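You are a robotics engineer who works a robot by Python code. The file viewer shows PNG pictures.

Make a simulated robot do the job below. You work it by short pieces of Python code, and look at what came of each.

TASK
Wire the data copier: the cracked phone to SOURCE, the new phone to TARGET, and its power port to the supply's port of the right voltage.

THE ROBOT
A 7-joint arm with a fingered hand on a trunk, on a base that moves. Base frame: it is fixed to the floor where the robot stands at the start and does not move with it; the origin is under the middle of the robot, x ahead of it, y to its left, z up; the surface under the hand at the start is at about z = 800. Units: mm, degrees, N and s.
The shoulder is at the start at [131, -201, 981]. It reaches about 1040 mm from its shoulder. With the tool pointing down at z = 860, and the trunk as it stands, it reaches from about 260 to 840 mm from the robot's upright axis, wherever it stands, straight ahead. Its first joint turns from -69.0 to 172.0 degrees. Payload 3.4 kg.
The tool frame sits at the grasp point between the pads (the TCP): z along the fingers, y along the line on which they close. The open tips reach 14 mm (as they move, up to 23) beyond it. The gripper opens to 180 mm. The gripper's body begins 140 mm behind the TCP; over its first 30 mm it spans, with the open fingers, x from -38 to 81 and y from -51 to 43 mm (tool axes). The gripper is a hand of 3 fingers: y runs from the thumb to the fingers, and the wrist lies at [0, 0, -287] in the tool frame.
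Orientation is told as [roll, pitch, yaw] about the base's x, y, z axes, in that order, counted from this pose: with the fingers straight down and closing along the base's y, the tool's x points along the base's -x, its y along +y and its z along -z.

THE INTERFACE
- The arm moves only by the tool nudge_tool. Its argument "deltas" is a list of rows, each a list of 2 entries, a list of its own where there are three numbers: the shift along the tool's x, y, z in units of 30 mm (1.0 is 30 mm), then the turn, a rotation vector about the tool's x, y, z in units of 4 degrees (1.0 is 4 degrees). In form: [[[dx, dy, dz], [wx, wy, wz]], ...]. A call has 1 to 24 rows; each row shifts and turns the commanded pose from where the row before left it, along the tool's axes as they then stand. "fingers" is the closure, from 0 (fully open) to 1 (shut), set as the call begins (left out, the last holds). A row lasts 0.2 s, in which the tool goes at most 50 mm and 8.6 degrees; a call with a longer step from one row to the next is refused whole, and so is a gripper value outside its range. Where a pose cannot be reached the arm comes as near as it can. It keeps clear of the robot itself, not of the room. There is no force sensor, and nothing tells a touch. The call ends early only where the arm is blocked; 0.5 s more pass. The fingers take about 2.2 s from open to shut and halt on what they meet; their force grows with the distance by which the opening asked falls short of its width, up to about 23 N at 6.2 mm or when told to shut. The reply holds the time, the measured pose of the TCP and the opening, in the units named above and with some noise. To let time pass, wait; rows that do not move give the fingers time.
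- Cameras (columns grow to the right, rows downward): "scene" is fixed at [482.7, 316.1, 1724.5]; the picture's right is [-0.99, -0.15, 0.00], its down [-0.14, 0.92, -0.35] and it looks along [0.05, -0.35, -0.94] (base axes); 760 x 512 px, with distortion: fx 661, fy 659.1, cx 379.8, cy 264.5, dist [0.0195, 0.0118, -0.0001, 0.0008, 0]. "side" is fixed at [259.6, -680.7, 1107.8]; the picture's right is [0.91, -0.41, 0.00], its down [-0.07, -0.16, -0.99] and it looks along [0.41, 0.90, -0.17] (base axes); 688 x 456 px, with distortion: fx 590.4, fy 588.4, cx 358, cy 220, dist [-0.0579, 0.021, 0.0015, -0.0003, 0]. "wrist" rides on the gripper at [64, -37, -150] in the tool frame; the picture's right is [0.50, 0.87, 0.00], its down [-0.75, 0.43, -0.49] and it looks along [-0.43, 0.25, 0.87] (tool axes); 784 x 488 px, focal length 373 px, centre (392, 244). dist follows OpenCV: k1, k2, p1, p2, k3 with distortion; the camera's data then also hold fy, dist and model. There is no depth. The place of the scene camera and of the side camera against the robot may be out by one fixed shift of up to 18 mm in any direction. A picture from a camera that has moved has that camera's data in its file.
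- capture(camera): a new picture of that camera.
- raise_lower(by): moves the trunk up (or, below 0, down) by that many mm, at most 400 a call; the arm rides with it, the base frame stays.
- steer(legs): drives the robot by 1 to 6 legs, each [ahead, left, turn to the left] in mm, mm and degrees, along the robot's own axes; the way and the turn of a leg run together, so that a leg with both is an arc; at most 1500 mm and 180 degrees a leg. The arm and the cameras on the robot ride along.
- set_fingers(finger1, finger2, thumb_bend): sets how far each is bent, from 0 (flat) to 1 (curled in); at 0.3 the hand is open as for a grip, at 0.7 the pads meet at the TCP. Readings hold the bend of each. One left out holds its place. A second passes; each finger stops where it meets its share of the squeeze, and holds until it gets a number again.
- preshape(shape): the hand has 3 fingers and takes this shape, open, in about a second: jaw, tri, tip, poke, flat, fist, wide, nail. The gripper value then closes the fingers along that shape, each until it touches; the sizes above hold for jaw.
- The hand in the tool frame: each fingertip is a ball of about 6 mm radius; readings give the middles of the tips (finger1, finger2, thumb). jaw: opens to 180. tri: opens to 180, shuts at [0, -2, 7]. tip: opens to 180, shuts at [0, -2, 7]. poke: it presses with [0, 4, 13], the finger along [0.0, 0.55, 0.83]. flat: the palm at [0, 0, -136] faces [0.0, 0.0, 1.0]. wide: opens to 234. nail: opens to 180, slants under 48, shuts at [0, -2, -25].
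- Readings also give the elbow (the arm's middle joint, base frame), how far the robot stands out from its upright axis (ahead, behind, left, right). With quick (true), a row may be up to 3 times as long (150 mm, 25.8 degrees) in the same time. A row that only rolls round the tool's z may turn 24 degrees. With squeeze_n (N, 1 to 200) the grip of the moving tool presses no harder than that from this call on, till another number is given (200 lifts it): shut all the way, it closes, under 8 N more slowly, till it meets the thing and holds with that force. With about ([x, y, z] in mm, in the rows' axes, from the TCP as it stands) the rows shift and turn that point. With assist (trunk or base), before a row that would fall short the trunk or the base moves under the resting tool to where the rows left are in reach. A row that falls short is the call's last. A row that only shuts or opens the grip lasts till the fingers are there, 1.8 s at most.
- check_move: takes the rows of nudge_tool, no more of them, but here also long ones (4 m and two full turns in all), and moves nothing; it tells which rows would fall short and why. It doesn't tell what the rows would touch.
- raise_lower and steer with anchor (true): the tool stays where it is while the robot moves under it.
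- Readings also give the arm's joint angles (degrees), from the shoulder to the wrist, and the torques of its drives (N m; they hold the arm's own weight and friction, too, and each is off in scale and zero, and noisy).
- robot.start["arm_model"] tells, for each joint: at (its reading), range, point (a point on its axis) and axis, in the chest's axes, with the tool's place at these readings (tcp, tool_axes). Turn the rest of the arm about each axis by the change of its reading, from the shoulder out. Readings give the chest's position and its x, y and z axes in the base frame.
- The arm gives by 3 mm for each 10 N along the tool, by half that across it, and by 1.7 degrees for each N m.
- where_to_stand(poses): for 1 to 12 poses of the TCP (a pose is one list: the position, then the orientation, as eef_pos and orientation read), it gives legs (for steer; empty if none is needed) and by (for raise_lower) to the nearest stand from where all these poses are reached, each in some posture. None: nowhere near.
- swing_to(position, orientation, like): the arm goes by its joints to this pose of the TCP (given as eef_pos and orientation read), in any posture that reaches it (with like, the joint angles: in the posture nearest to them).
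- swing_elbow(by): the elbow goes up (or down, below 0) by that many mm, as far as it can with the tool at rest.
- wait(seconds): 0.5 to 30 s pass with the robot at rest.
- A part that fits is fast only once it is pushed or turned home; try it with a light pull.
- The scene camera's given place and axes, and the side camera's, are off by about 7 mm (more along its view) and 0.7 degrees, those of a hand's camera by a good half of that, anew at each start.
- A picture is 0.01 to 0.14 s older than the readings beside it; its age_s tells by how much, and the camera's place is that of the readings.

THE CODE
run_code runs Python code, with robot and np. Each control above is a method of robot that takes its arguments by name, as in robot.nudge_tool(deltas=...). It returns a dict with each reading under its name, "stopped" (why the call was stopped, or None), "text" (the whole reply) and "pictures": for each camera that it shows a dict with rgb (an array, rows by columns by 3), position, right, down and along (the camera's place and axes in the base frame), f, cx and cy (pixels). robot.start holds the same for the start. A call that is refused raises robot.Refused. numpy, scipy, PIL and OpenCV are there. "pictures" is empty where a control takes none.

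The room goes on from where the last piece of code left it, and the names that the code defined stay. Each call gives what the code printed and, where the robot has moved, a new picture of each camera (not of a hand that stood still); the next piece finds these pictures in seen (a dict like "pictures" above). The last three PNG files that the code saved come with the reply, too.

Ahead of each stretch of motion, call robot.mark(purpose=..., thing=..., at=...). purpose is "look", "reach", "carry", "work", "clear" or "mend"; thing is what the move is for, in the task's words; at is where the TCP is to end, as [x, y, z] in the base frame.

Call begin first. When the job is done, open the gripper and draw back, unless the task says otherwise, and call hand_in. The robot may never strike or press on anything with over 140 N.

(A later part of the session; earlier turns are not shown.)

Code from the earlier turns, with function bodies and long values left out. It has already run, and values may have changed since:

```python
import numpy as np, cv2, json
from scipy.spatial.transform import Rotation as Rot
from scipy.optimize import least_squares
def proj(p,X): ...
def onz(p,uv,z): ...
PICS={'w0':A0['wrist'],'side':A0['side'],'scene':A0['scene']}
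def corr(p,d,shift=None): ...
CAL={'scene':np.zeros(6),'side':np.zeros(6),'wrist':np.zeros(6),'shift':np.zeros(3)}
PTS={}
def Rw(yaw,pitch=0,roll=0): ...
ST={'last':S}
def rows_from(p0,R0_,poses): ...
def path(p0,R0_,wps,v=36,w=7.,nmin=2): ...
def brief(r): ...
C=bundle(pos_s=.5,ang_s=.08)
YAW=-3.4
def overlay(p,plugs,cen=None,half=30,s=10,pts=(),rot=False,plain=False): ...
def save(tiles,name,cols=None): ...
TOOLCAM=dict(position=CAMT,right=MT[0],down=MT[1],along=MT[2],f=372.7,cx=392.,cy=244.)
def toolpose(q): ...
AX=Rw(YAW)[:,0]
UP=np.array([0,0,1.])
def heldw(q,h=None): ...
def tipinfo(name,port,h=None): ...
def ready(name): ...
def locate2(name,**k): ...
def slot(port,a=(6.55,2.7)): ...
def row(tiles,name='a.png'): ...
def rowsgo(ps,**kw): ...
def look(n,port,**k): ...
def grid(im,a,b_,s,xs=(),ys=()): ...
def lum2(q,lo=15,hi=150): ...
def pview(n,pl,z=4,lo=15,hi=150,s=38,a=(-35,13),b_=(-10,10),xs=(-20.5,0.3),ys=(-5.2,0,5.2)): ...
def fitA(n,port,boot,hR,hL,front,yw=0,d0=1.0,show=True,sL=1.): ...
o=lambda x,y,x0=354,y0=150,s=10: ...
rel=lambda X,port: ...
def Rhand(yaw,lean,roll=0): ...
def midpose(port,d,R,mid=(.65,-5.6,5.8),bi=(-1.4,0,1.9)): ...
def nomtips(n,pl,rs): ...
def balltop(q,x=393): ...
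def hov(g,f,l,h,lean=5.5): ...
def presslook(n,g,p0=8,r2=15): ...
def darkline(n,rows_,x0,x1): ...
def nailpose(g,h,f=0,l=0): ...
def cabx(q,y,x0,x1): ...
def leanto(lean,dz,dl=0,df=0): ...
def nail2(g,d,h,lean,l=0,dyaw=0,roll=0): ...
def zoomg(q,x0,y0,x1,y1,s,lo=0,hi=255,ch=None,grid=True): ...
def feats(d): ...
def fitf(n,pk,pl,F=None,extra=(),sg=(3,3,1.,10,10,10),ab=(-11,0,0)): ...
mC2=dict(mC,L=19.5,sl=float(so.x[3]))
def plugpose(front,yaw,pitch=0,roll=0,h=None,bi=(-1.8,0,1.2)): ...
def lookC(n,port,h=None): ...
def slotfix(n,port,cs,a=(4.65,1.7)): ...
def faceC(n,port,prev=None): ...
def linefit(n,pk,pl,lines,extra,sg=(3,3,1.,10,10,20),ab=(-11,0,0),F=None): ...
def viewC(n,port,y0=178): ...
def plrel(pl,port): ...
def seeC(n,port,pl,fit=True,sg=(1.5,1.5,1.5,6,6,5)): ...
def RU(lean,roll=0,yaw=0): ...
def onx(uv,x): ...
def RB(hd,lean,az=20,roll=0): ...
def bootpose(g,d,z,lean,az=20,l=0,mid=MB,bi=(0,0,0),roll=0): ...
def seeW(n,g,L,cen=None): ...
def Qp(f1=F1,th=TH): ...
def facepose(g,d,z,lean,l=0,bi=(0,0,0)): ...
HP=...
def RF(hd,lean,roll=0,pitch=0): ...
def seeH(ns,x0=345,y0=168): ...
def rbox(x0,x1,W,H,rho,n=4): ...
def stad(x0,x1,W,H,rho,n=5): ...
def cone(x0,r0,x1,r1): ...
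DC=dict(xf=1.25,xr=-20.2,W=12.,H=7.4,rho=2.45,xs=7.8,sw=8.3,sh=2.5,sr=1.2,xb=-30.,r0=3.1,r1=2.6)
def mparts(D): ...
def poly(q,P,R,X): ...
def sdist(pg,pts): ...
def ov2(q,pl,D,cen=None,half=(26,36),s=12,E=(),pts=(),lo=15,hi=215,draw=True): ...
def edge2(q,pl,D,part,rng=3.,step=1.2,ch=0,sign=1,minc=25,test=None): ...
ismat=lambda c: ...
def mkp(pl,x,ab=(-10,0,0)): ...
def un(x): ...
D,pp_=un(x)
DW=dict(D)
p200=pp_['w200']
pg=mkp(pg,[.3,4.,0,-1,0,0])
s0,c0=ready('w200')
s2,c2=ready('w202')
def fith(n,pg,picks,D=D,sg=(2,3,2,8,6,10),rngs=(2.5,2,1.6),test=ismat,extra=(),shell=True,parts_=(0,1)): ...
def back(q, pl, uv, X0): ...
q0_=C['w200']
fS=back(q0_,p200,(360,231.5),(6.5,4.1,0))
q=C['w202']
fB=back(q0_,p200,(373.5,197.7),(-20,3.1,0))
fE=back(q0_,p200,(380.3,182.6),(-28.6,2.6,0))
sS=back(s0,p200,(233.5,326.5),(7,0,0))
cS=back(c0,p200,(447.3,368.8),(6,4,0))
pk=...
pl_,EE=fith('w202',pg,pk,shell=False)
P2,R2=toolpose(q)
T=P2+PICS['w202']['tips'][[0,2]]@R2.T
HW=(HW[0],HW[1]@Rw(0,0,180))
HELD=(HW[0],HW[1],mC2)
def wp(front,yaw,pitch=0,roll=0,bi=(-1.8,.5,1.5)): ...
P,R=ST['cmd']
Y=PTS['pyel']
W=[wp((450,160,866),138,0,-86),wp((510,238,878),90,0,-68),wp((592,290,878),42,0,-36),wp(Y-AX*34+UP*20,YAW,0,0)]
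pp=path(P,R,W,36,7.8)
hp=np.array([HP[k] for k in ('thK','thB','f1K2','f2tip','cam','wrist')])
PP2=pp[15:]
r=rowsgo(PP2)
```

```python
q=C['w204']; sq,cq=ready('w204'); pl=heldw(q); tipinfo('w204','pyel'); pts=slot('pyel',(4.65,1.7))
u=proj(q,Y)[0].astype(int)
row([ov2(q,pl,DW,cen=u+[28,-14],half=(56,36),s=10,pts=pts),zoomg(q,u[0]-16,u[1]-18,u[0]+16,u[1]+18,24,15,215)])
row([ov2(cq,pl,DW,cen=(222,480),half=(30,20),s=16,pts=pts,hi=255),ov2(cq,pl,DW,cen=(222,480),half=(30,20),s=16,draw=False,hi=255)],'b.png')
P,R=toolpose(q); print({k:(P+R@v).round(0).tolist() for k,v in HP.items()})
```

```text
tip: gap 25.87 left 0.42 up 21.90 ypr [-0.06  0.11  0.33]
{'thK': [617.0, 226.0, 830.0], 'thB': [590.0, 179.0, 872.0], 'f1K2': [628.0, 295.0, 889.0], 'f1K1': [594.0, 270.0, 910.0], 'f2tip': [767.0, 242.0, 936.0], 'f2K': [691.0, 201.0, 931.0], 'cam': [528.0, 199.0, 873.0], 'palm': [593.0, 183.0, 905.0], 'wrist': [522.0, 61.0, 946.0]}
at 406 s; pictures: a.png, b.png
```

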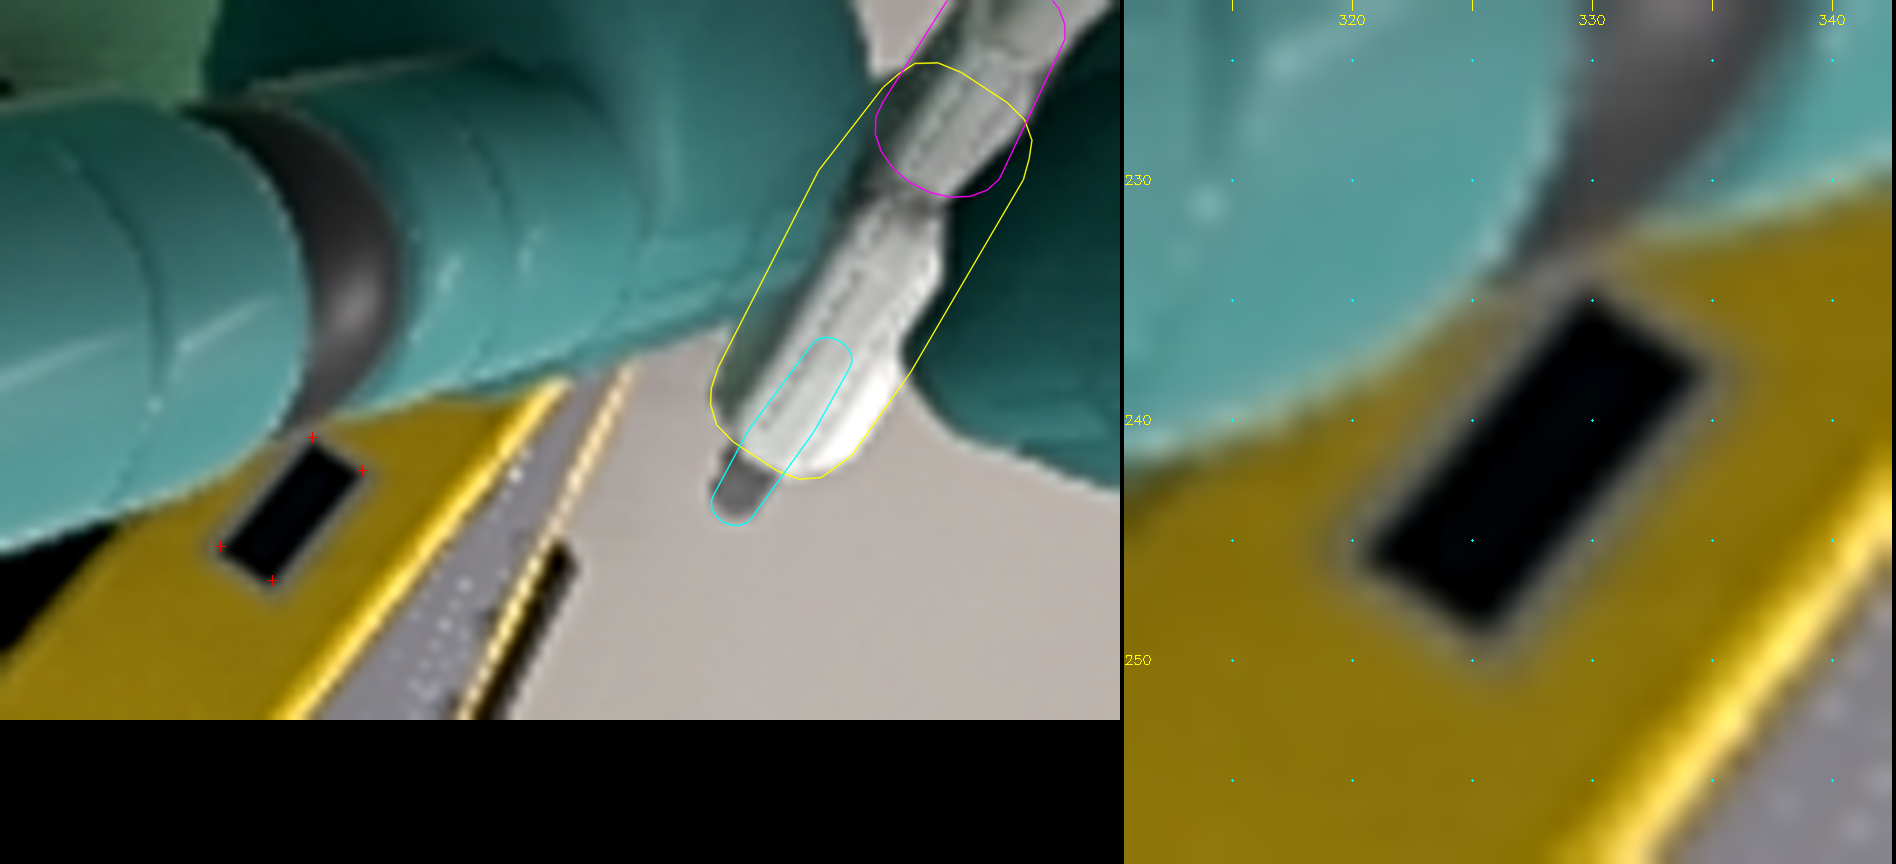

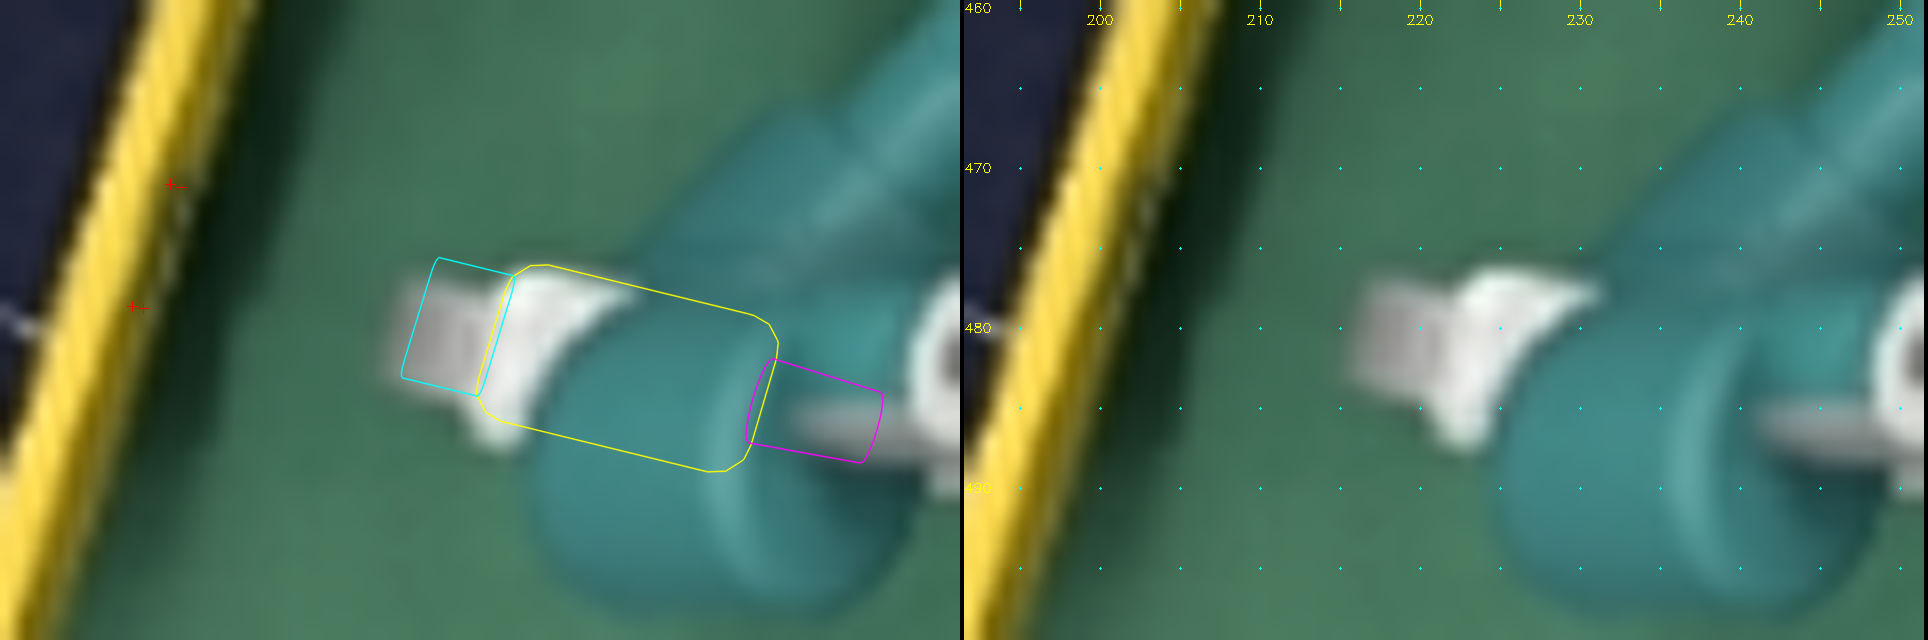

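```python
fl=lambda X:np.array(X)*[1,-1,-1]
gS,gB,gE=fl(fS),fl(fB),fl(fE)
pk=[(q,gS,(372.5,239.9),.35),(q,gB,(389,208.8),.6),(q,gE,(397.9,195),.6),(cq,(7.8,-4.15,0),(217.2,476.8),.5),(cq,(7.8,4.15,0),(215.4,483.1),.5),(cq,(1.25,0,2),(221.9,481.4),.5),(cq,(-2,-5.9,1),(225.5,476.3),.7),(cq,(-1,5.9,1),(222.8,487.3),.7)]
pg=pl[:2]
so=least_squares(lambda y:np.r_[np.concatenate([(proj(c_,mkp(pg,y)[0]+mkp(pg,y)[1]@np.array(X,float))[0]-uv)/s for c_,X,uv,s in pk]),y/[1,1,.5,4,1.5,1]],np.zeros(6)); y=so.x; print(y,so.fun.round(1))
pl_=mkp(pg,y); P2,R2=toolpose(q); HELD=(R2.T@(pl_[0]-P2),R2.T@pl_[1],mC2); tipinfo('w204','pyel')
DS=dict(DC); DS.update(xb=-28.8,H=7.6,W=11.7)
row([ov2(q,pl_,DS,half=(22,34),s=15),ov2(cq,pl_,DS,cen=(222,480),half=(12,10),s=26,hi=255),zoomg(cq,194,462,214,488,26,60,255)])
print(proj(cq,slot('pyel',(5.3,2.3))).round(1))
```

```text
[ 0.2   0.73 -0.04  1.61  0.63  0.02] [-0.1  0.3  0.6  0.2 -0.6 -0.1  1.1 -0.2  0.7  1.3 -0.7 -0.4  0.3  0.7 -0.9 -0.9  0.2  0.7 -0.1  0.4  0.4  0. ]
tip: gap 25.67 left 1.65 up 21.67 ypr [1.55 0.74 0.35]
[[203.1 470.7]
 [202.3 470.5]
 [200.4 479.4]
 [199.5 479.2]]
at 406 s; pictures: a.png
```

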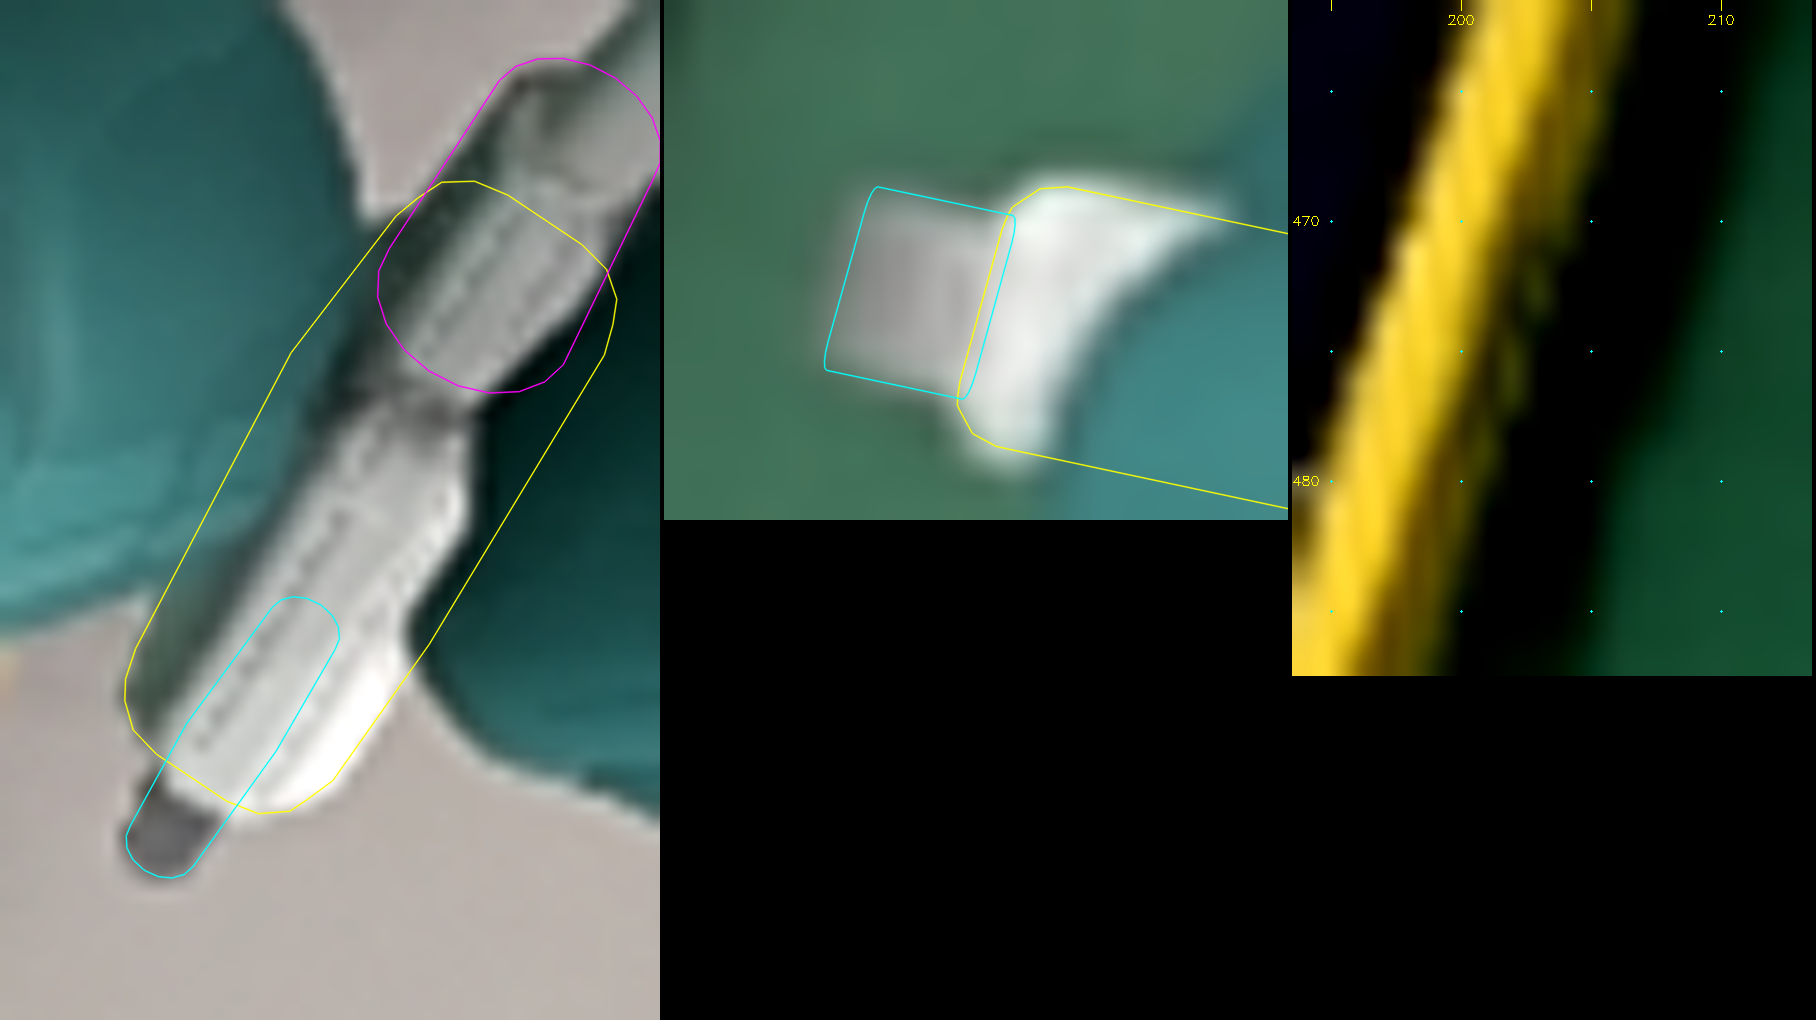

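```python
def alongview(q,pl,xs=(-12,9),ws=(-8,8),s=40,lo=15,hi=215):
    # picture resampled on the plane through the plug's axis that faces the camera
    P,R=pl[:2]; v=q['position']-(P-R[:,0]*3); w=np.cross(R[:,0],v); w/=np.linalg.norm(w); w*=np.sign(w@R[:,2])
    X=np.arange(xs[0],xs[1],1/s); W_=np.arange(ws[1],ws[0],-1/s); G=P+X[None,:,None]*R[:,0]+W_[:,None,None]*w
    uv=proj(q,G.reshape(-1,3)).reshape(len(W_),len(X),2).astype(np.float32)
    c=cv2.remap(np.clip((q['rgb'].astype(float)-lo)/(hi-lo)*255,0,255).astype(np.uint8),uv[...,0],uv[...,1],cv2.INTER_CUBIC); raw=c.copy()
    for k in range(int(ws[0]),int(ws[1])+1): y_=int((ws[1]-k)*s); cv2.line(c,(0,y_),(12,y_),(255,255,0),1); cv2.putText(c,str(k),(14,y_+4),0,.4,(255,255,0),1)
    for k in range(int(xs[0]),int(xs[1])+1): x_=int((k-xs[0])*s); cv2.line(c,(x_,0),(x_,10),(255,255,0),1); (k%2==0) and cv2.putText(c,str(k),(x_-6,22),0,.4,(255,255,0),1)
    vv=v@R; print('view angle about axis %.1f'%np.degrees(np.arctan2(vv[2],-vv[1])),'off axis %.1f'%np.degrees(np.arccos(-vv[0]/np.linalg.norm(vv))))
    return c,raw,X,W_
import io
res=[alongview(C['w204'],pl_,xs=(-14,16),s=30),alongview(C['w200'],(p200[0],p200[1]@Rw(0,0,180)),xs=(-14,16),s=30)]
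res2=[alongview(C['w203'],heldw(C['w203']),xs=(-14,16),s=30),alongview(C['w195'],(pp_['w195'][0],pp_['w195'][1]@Rw(0,0,180)),xs=(-14,16),s=30)]
save([a[0] for a in res+res2],'a.png',2)
tc=corr(TOOLCAM,CAL['wrist']); print(onx((201,224),7).round(1))
```

```text
view angle about axis 5.3 off axis 37.8
view angle about axis 12.0 off axis 38.6
view angle about axis 5.3 off axis 37.8
view angle about axis -3.4 off axis 41.7
[  7.  -56.  -70.3]
at 406 s; pictures: a.png
```

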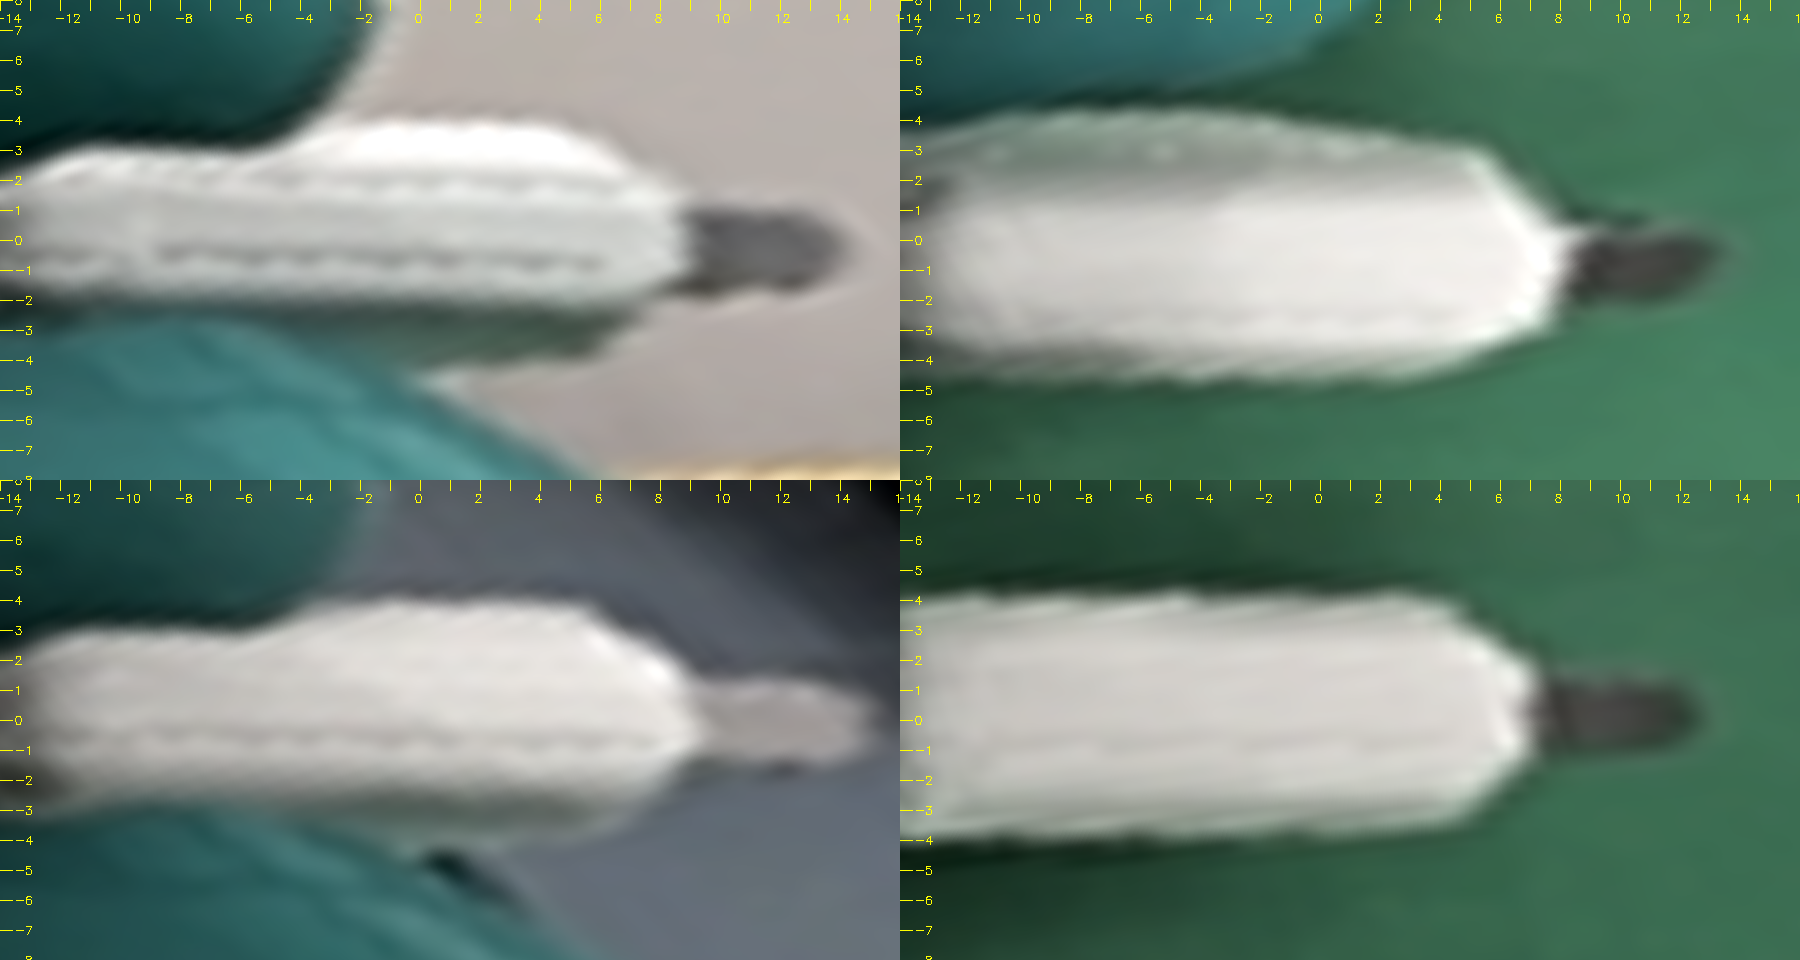

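```python
r=robot.set_fingers(finger1=0.737); ST['last']=r; print(r['fingertips'],r['bend'])
locate2('w205'); q=C['w205']; sq,cq=ready('w205')
a1=alongview(C['w204'],pl_,xs=(-14,16),s=30); a2=alongview(q,heldw(q),xs=(-14,16),s=30)
row([a1[0],a2[0]]); row([zoomg(C[n],350,178,410,258,11,15,215) for n in ('w204','w205')]+[zoomg(cq,208,468,238,494,20,20,255)],'b.png')
```

```text
[[-16.4, -6.6, -5.7], [-120.0, 68.9, -16.4], [0.1, -10.4, 6.9]] [0.78, 0.0, 0.68]
w205 [('cAR', 0.91, [-1.1, -0.1])]
cost 1.4 n 1
w205 tool [660.75 300.26 866.35] minus cmd [-1.56  1.39  3.08] [ 0.31  0.03 -0.03]
view angle about axis 5.3 off axis 37.8
view angle about axis 5.3 off axis 37.8
at 408 s; pictures: scene, wrist, side, a.png, b.png
```

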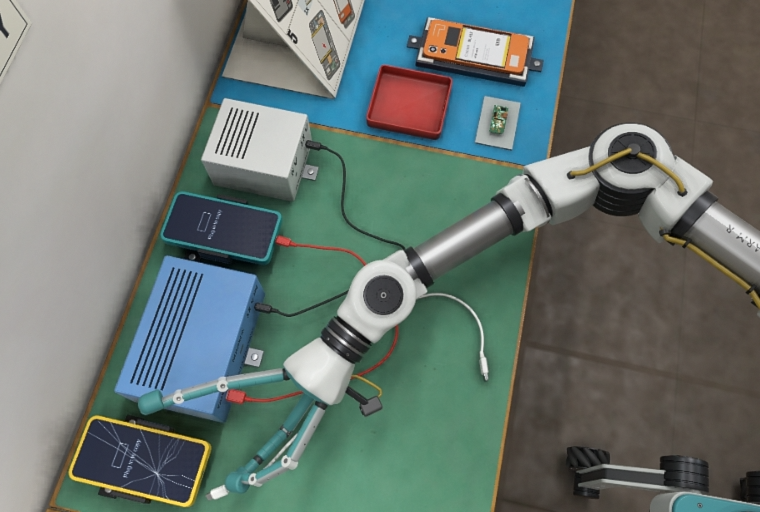

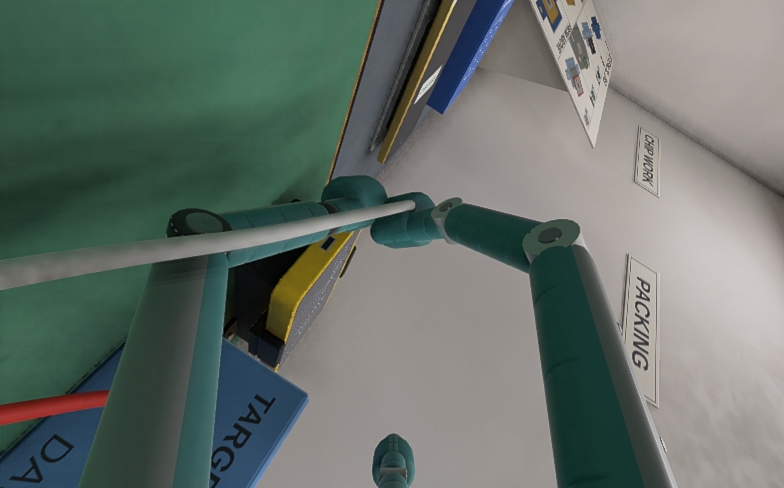

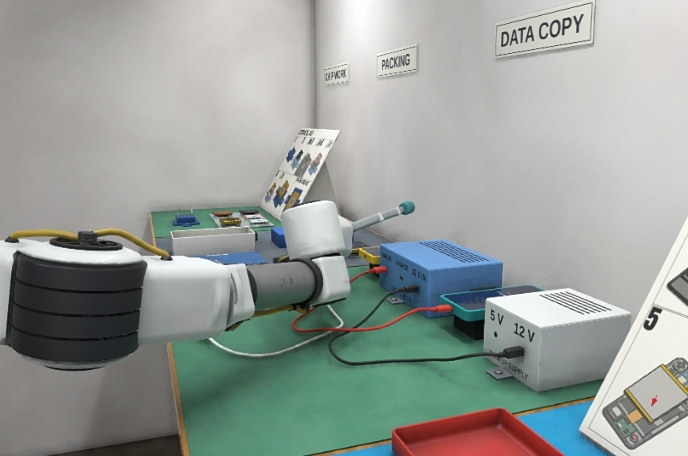

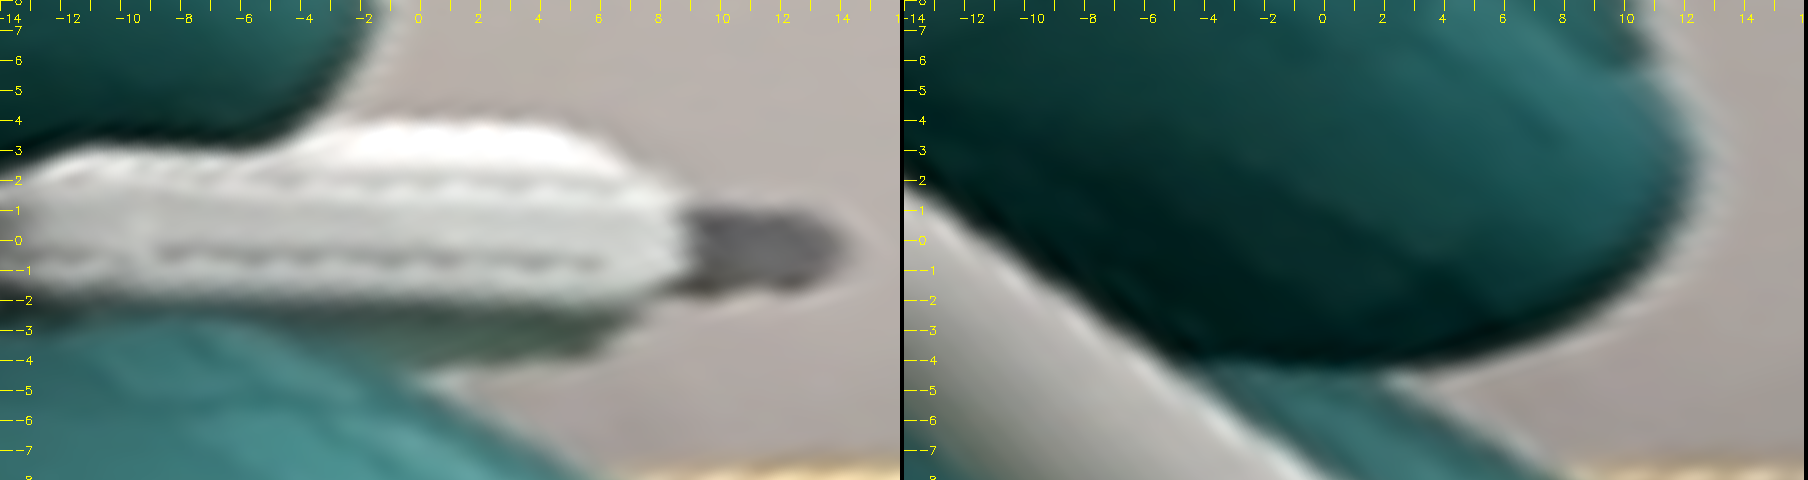

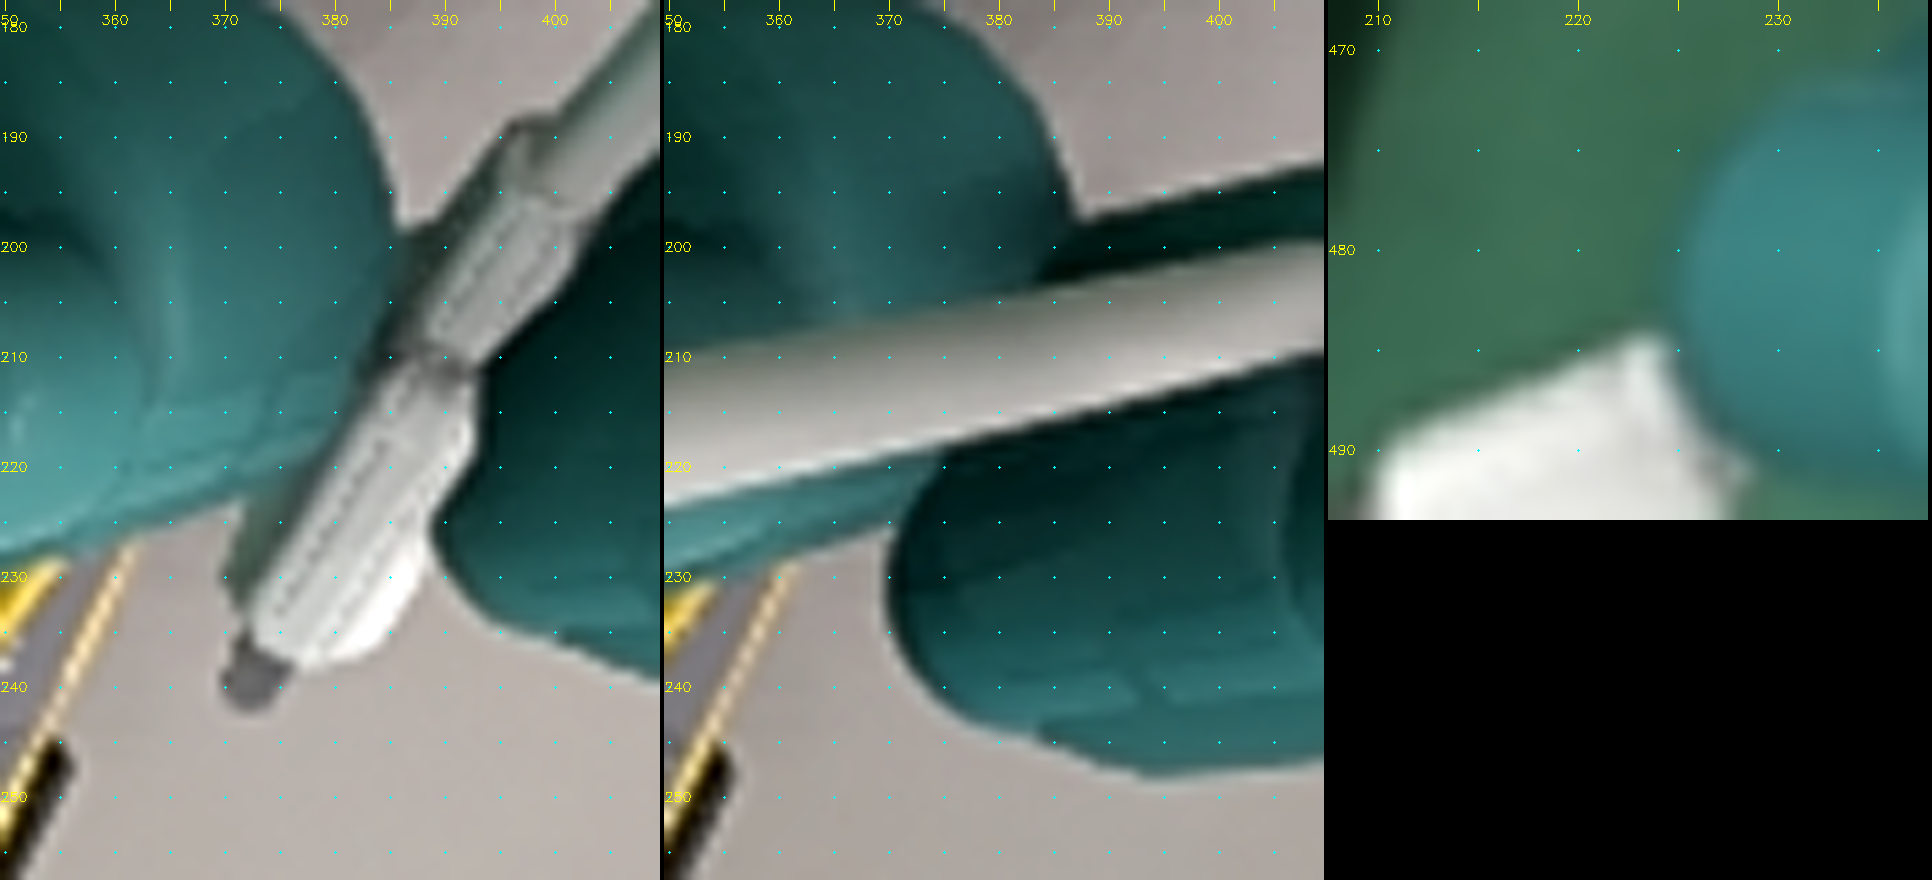

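```python
q=C['w205']; sq,cq=ready('w205')
P,R=toolpose(q); T=P+np.array(r['fingertips'])@R.T; print(T.round(1))
row([overlay(cq,[],cen=(250,465),half=(65,46),s=8,pts=T[[0,2]]),zoomg(sq,320,225,400,300,11,15,240,grid=False)])
row([zoomg(q,280,160,500,290,8,10,200,grid=False)],'b.png')
for z in (805,820,835,850,860): print(z,onz(cq,(211,494),z).round(0),onz(cq,(225,488.5),z).round(0))
```

```text
[[671.2 285.7 861.4]
 [766.5 242.2 936. ]
 [662.5 303.6 854.4]]
805 [701. 321. 805.] [685. 312. 805.]
820 [697. 321. 820.] [681. 312. 820.]
835 [694. 321. 835.] [678. 312. 835.]
850 [690. 321. 850.] [675. 312. 850.]
860 [688. 321. 860.] [673. 312. 860.]
at 408 s; pictures: a.png, b.png
```

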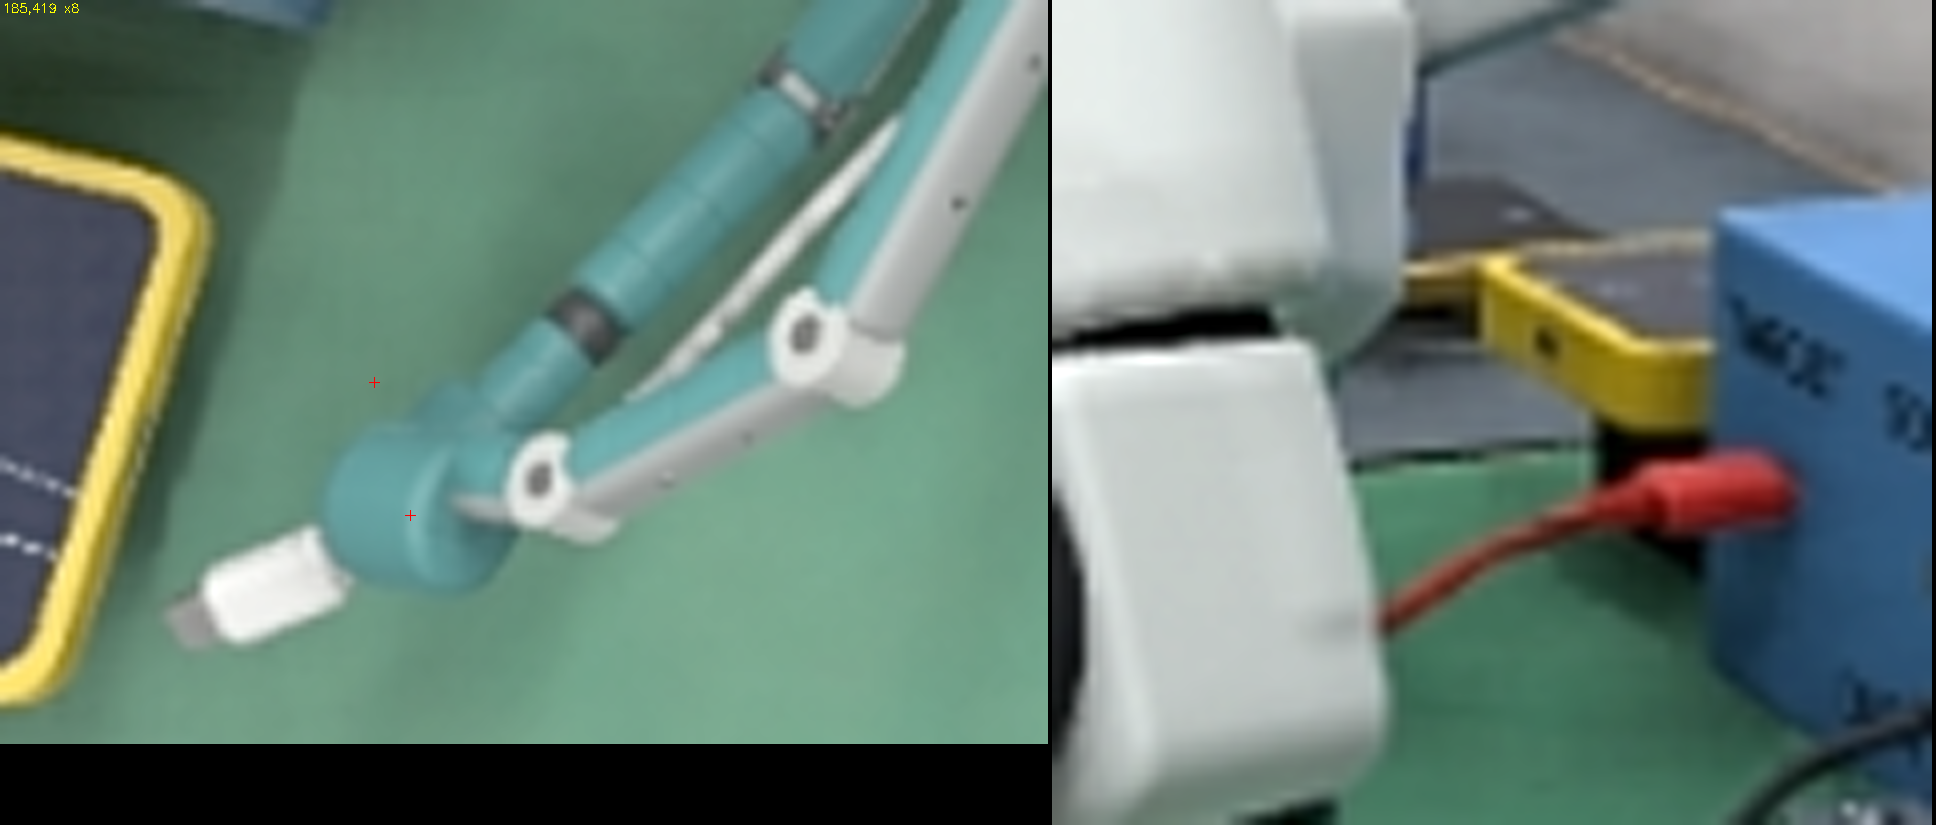

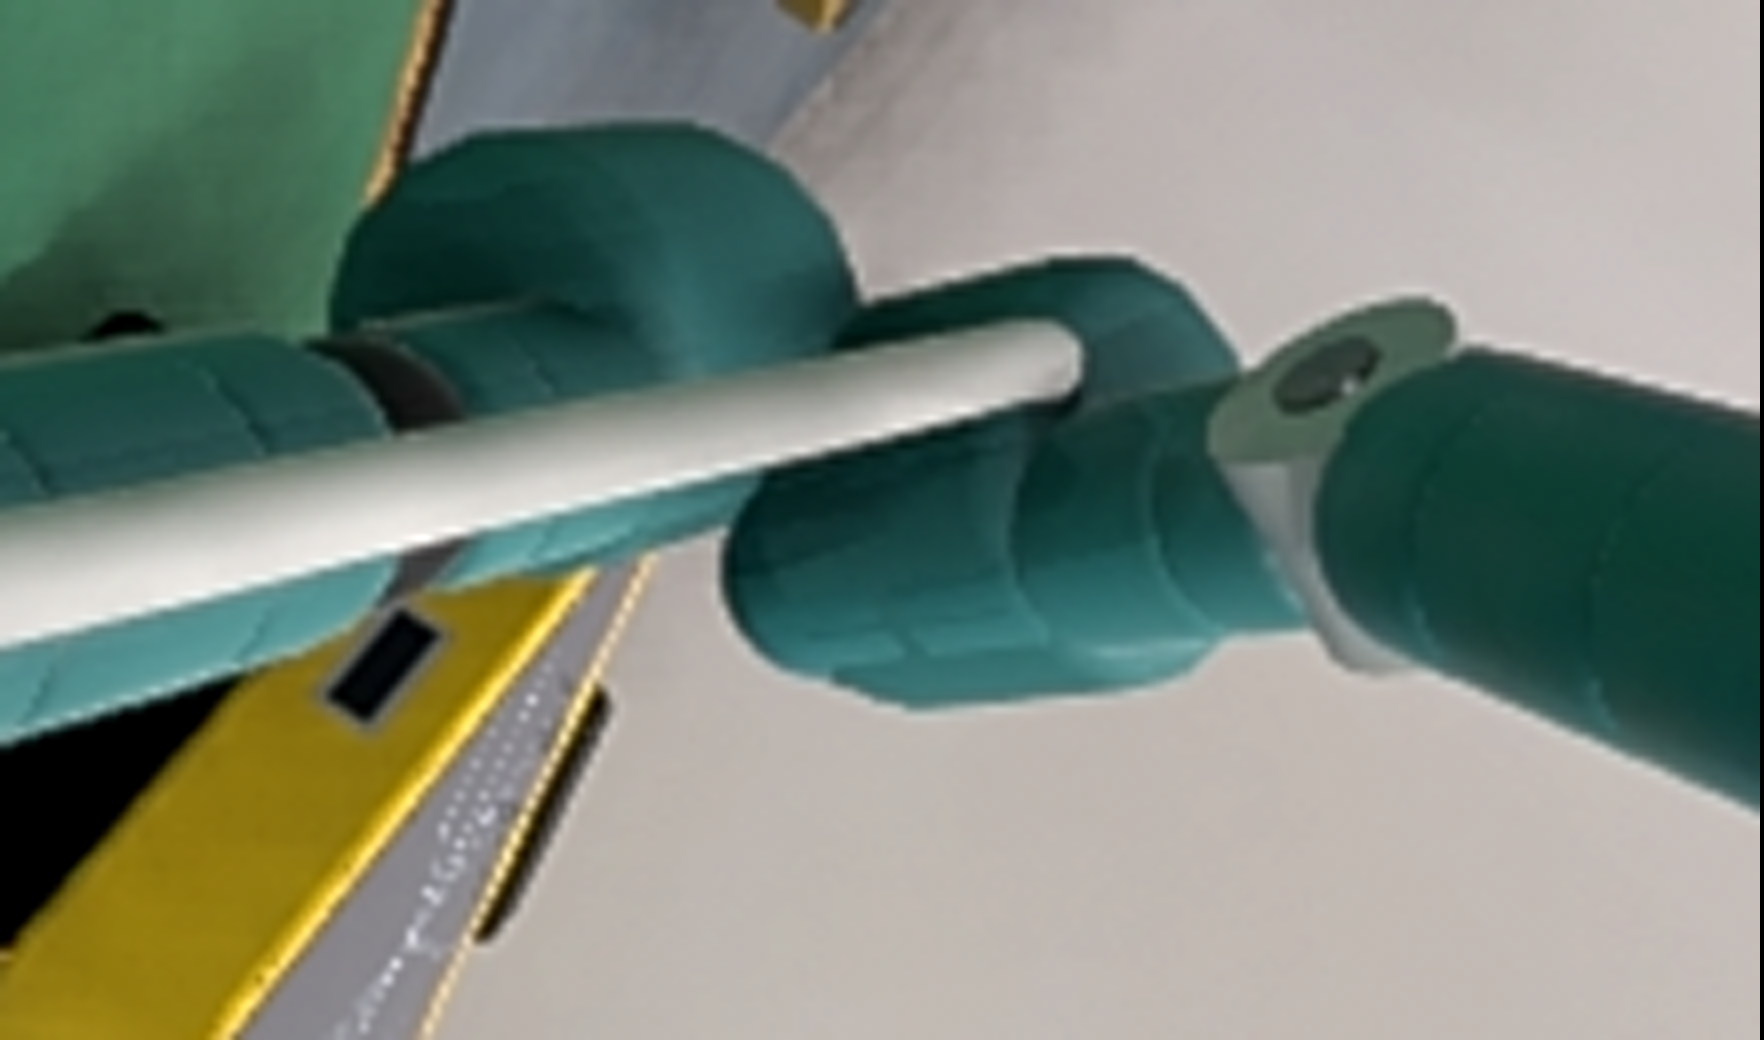

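```python
q=C['w203']
row([zoomg(q,60,150,640,330,3,10,220,grid=False)])
def topview(q,x,y,z=801.6,s=4,lo=10,hi=220):
    X=np.arange(x[1],x[0],-1/s); Y_=np.arange(y[1],y[0],-1/s); G=np.stack(list(np.meshgrid(X,Y_,indexing='ij'))+[np.full((len(X),len(Y_)),z)],-1)
    uv=proj(q,G.reshape(-1,3)).reshape(len(X),len(Y_),2).astype(np.float32); c=cv2.remap(np.clip((q['rgb'].astype(float)-lo)/(hi-lo)*255,0,255).astype(np.uint8),uv[...,0],uv[...,1],cv2.INTER_CUBIC)
    for v in range(int(np.ceil(x[0]/20)*20),int(x[1]),20): cv2.putText(c,str(v),(2,int((x[1]-v)*s)+4),0,.45,(255,255,0),1)
    for v in range(int(np.ceil(y[0]/20)*20),int(y[1]),20): cv2.putText(c,str(v),(int((y[1]-v)*s)-12,14),0,.45,(255,255,0),1); cv2.line(c,(int((y[1]-v)*s),16),(int((y[1]-v)*s),26),(255,255,0),1)
    return c
row([topview(C['w203'],(480,780),(280,460),s=3.5),topview(C['w204'],(480,780),(280,460),s=3.5),topview(ready('w202')[0],(480,780),(280,460),s=3.5)],'b.png')
```

```text
at 408 s; pictures: a.png, b.png
```

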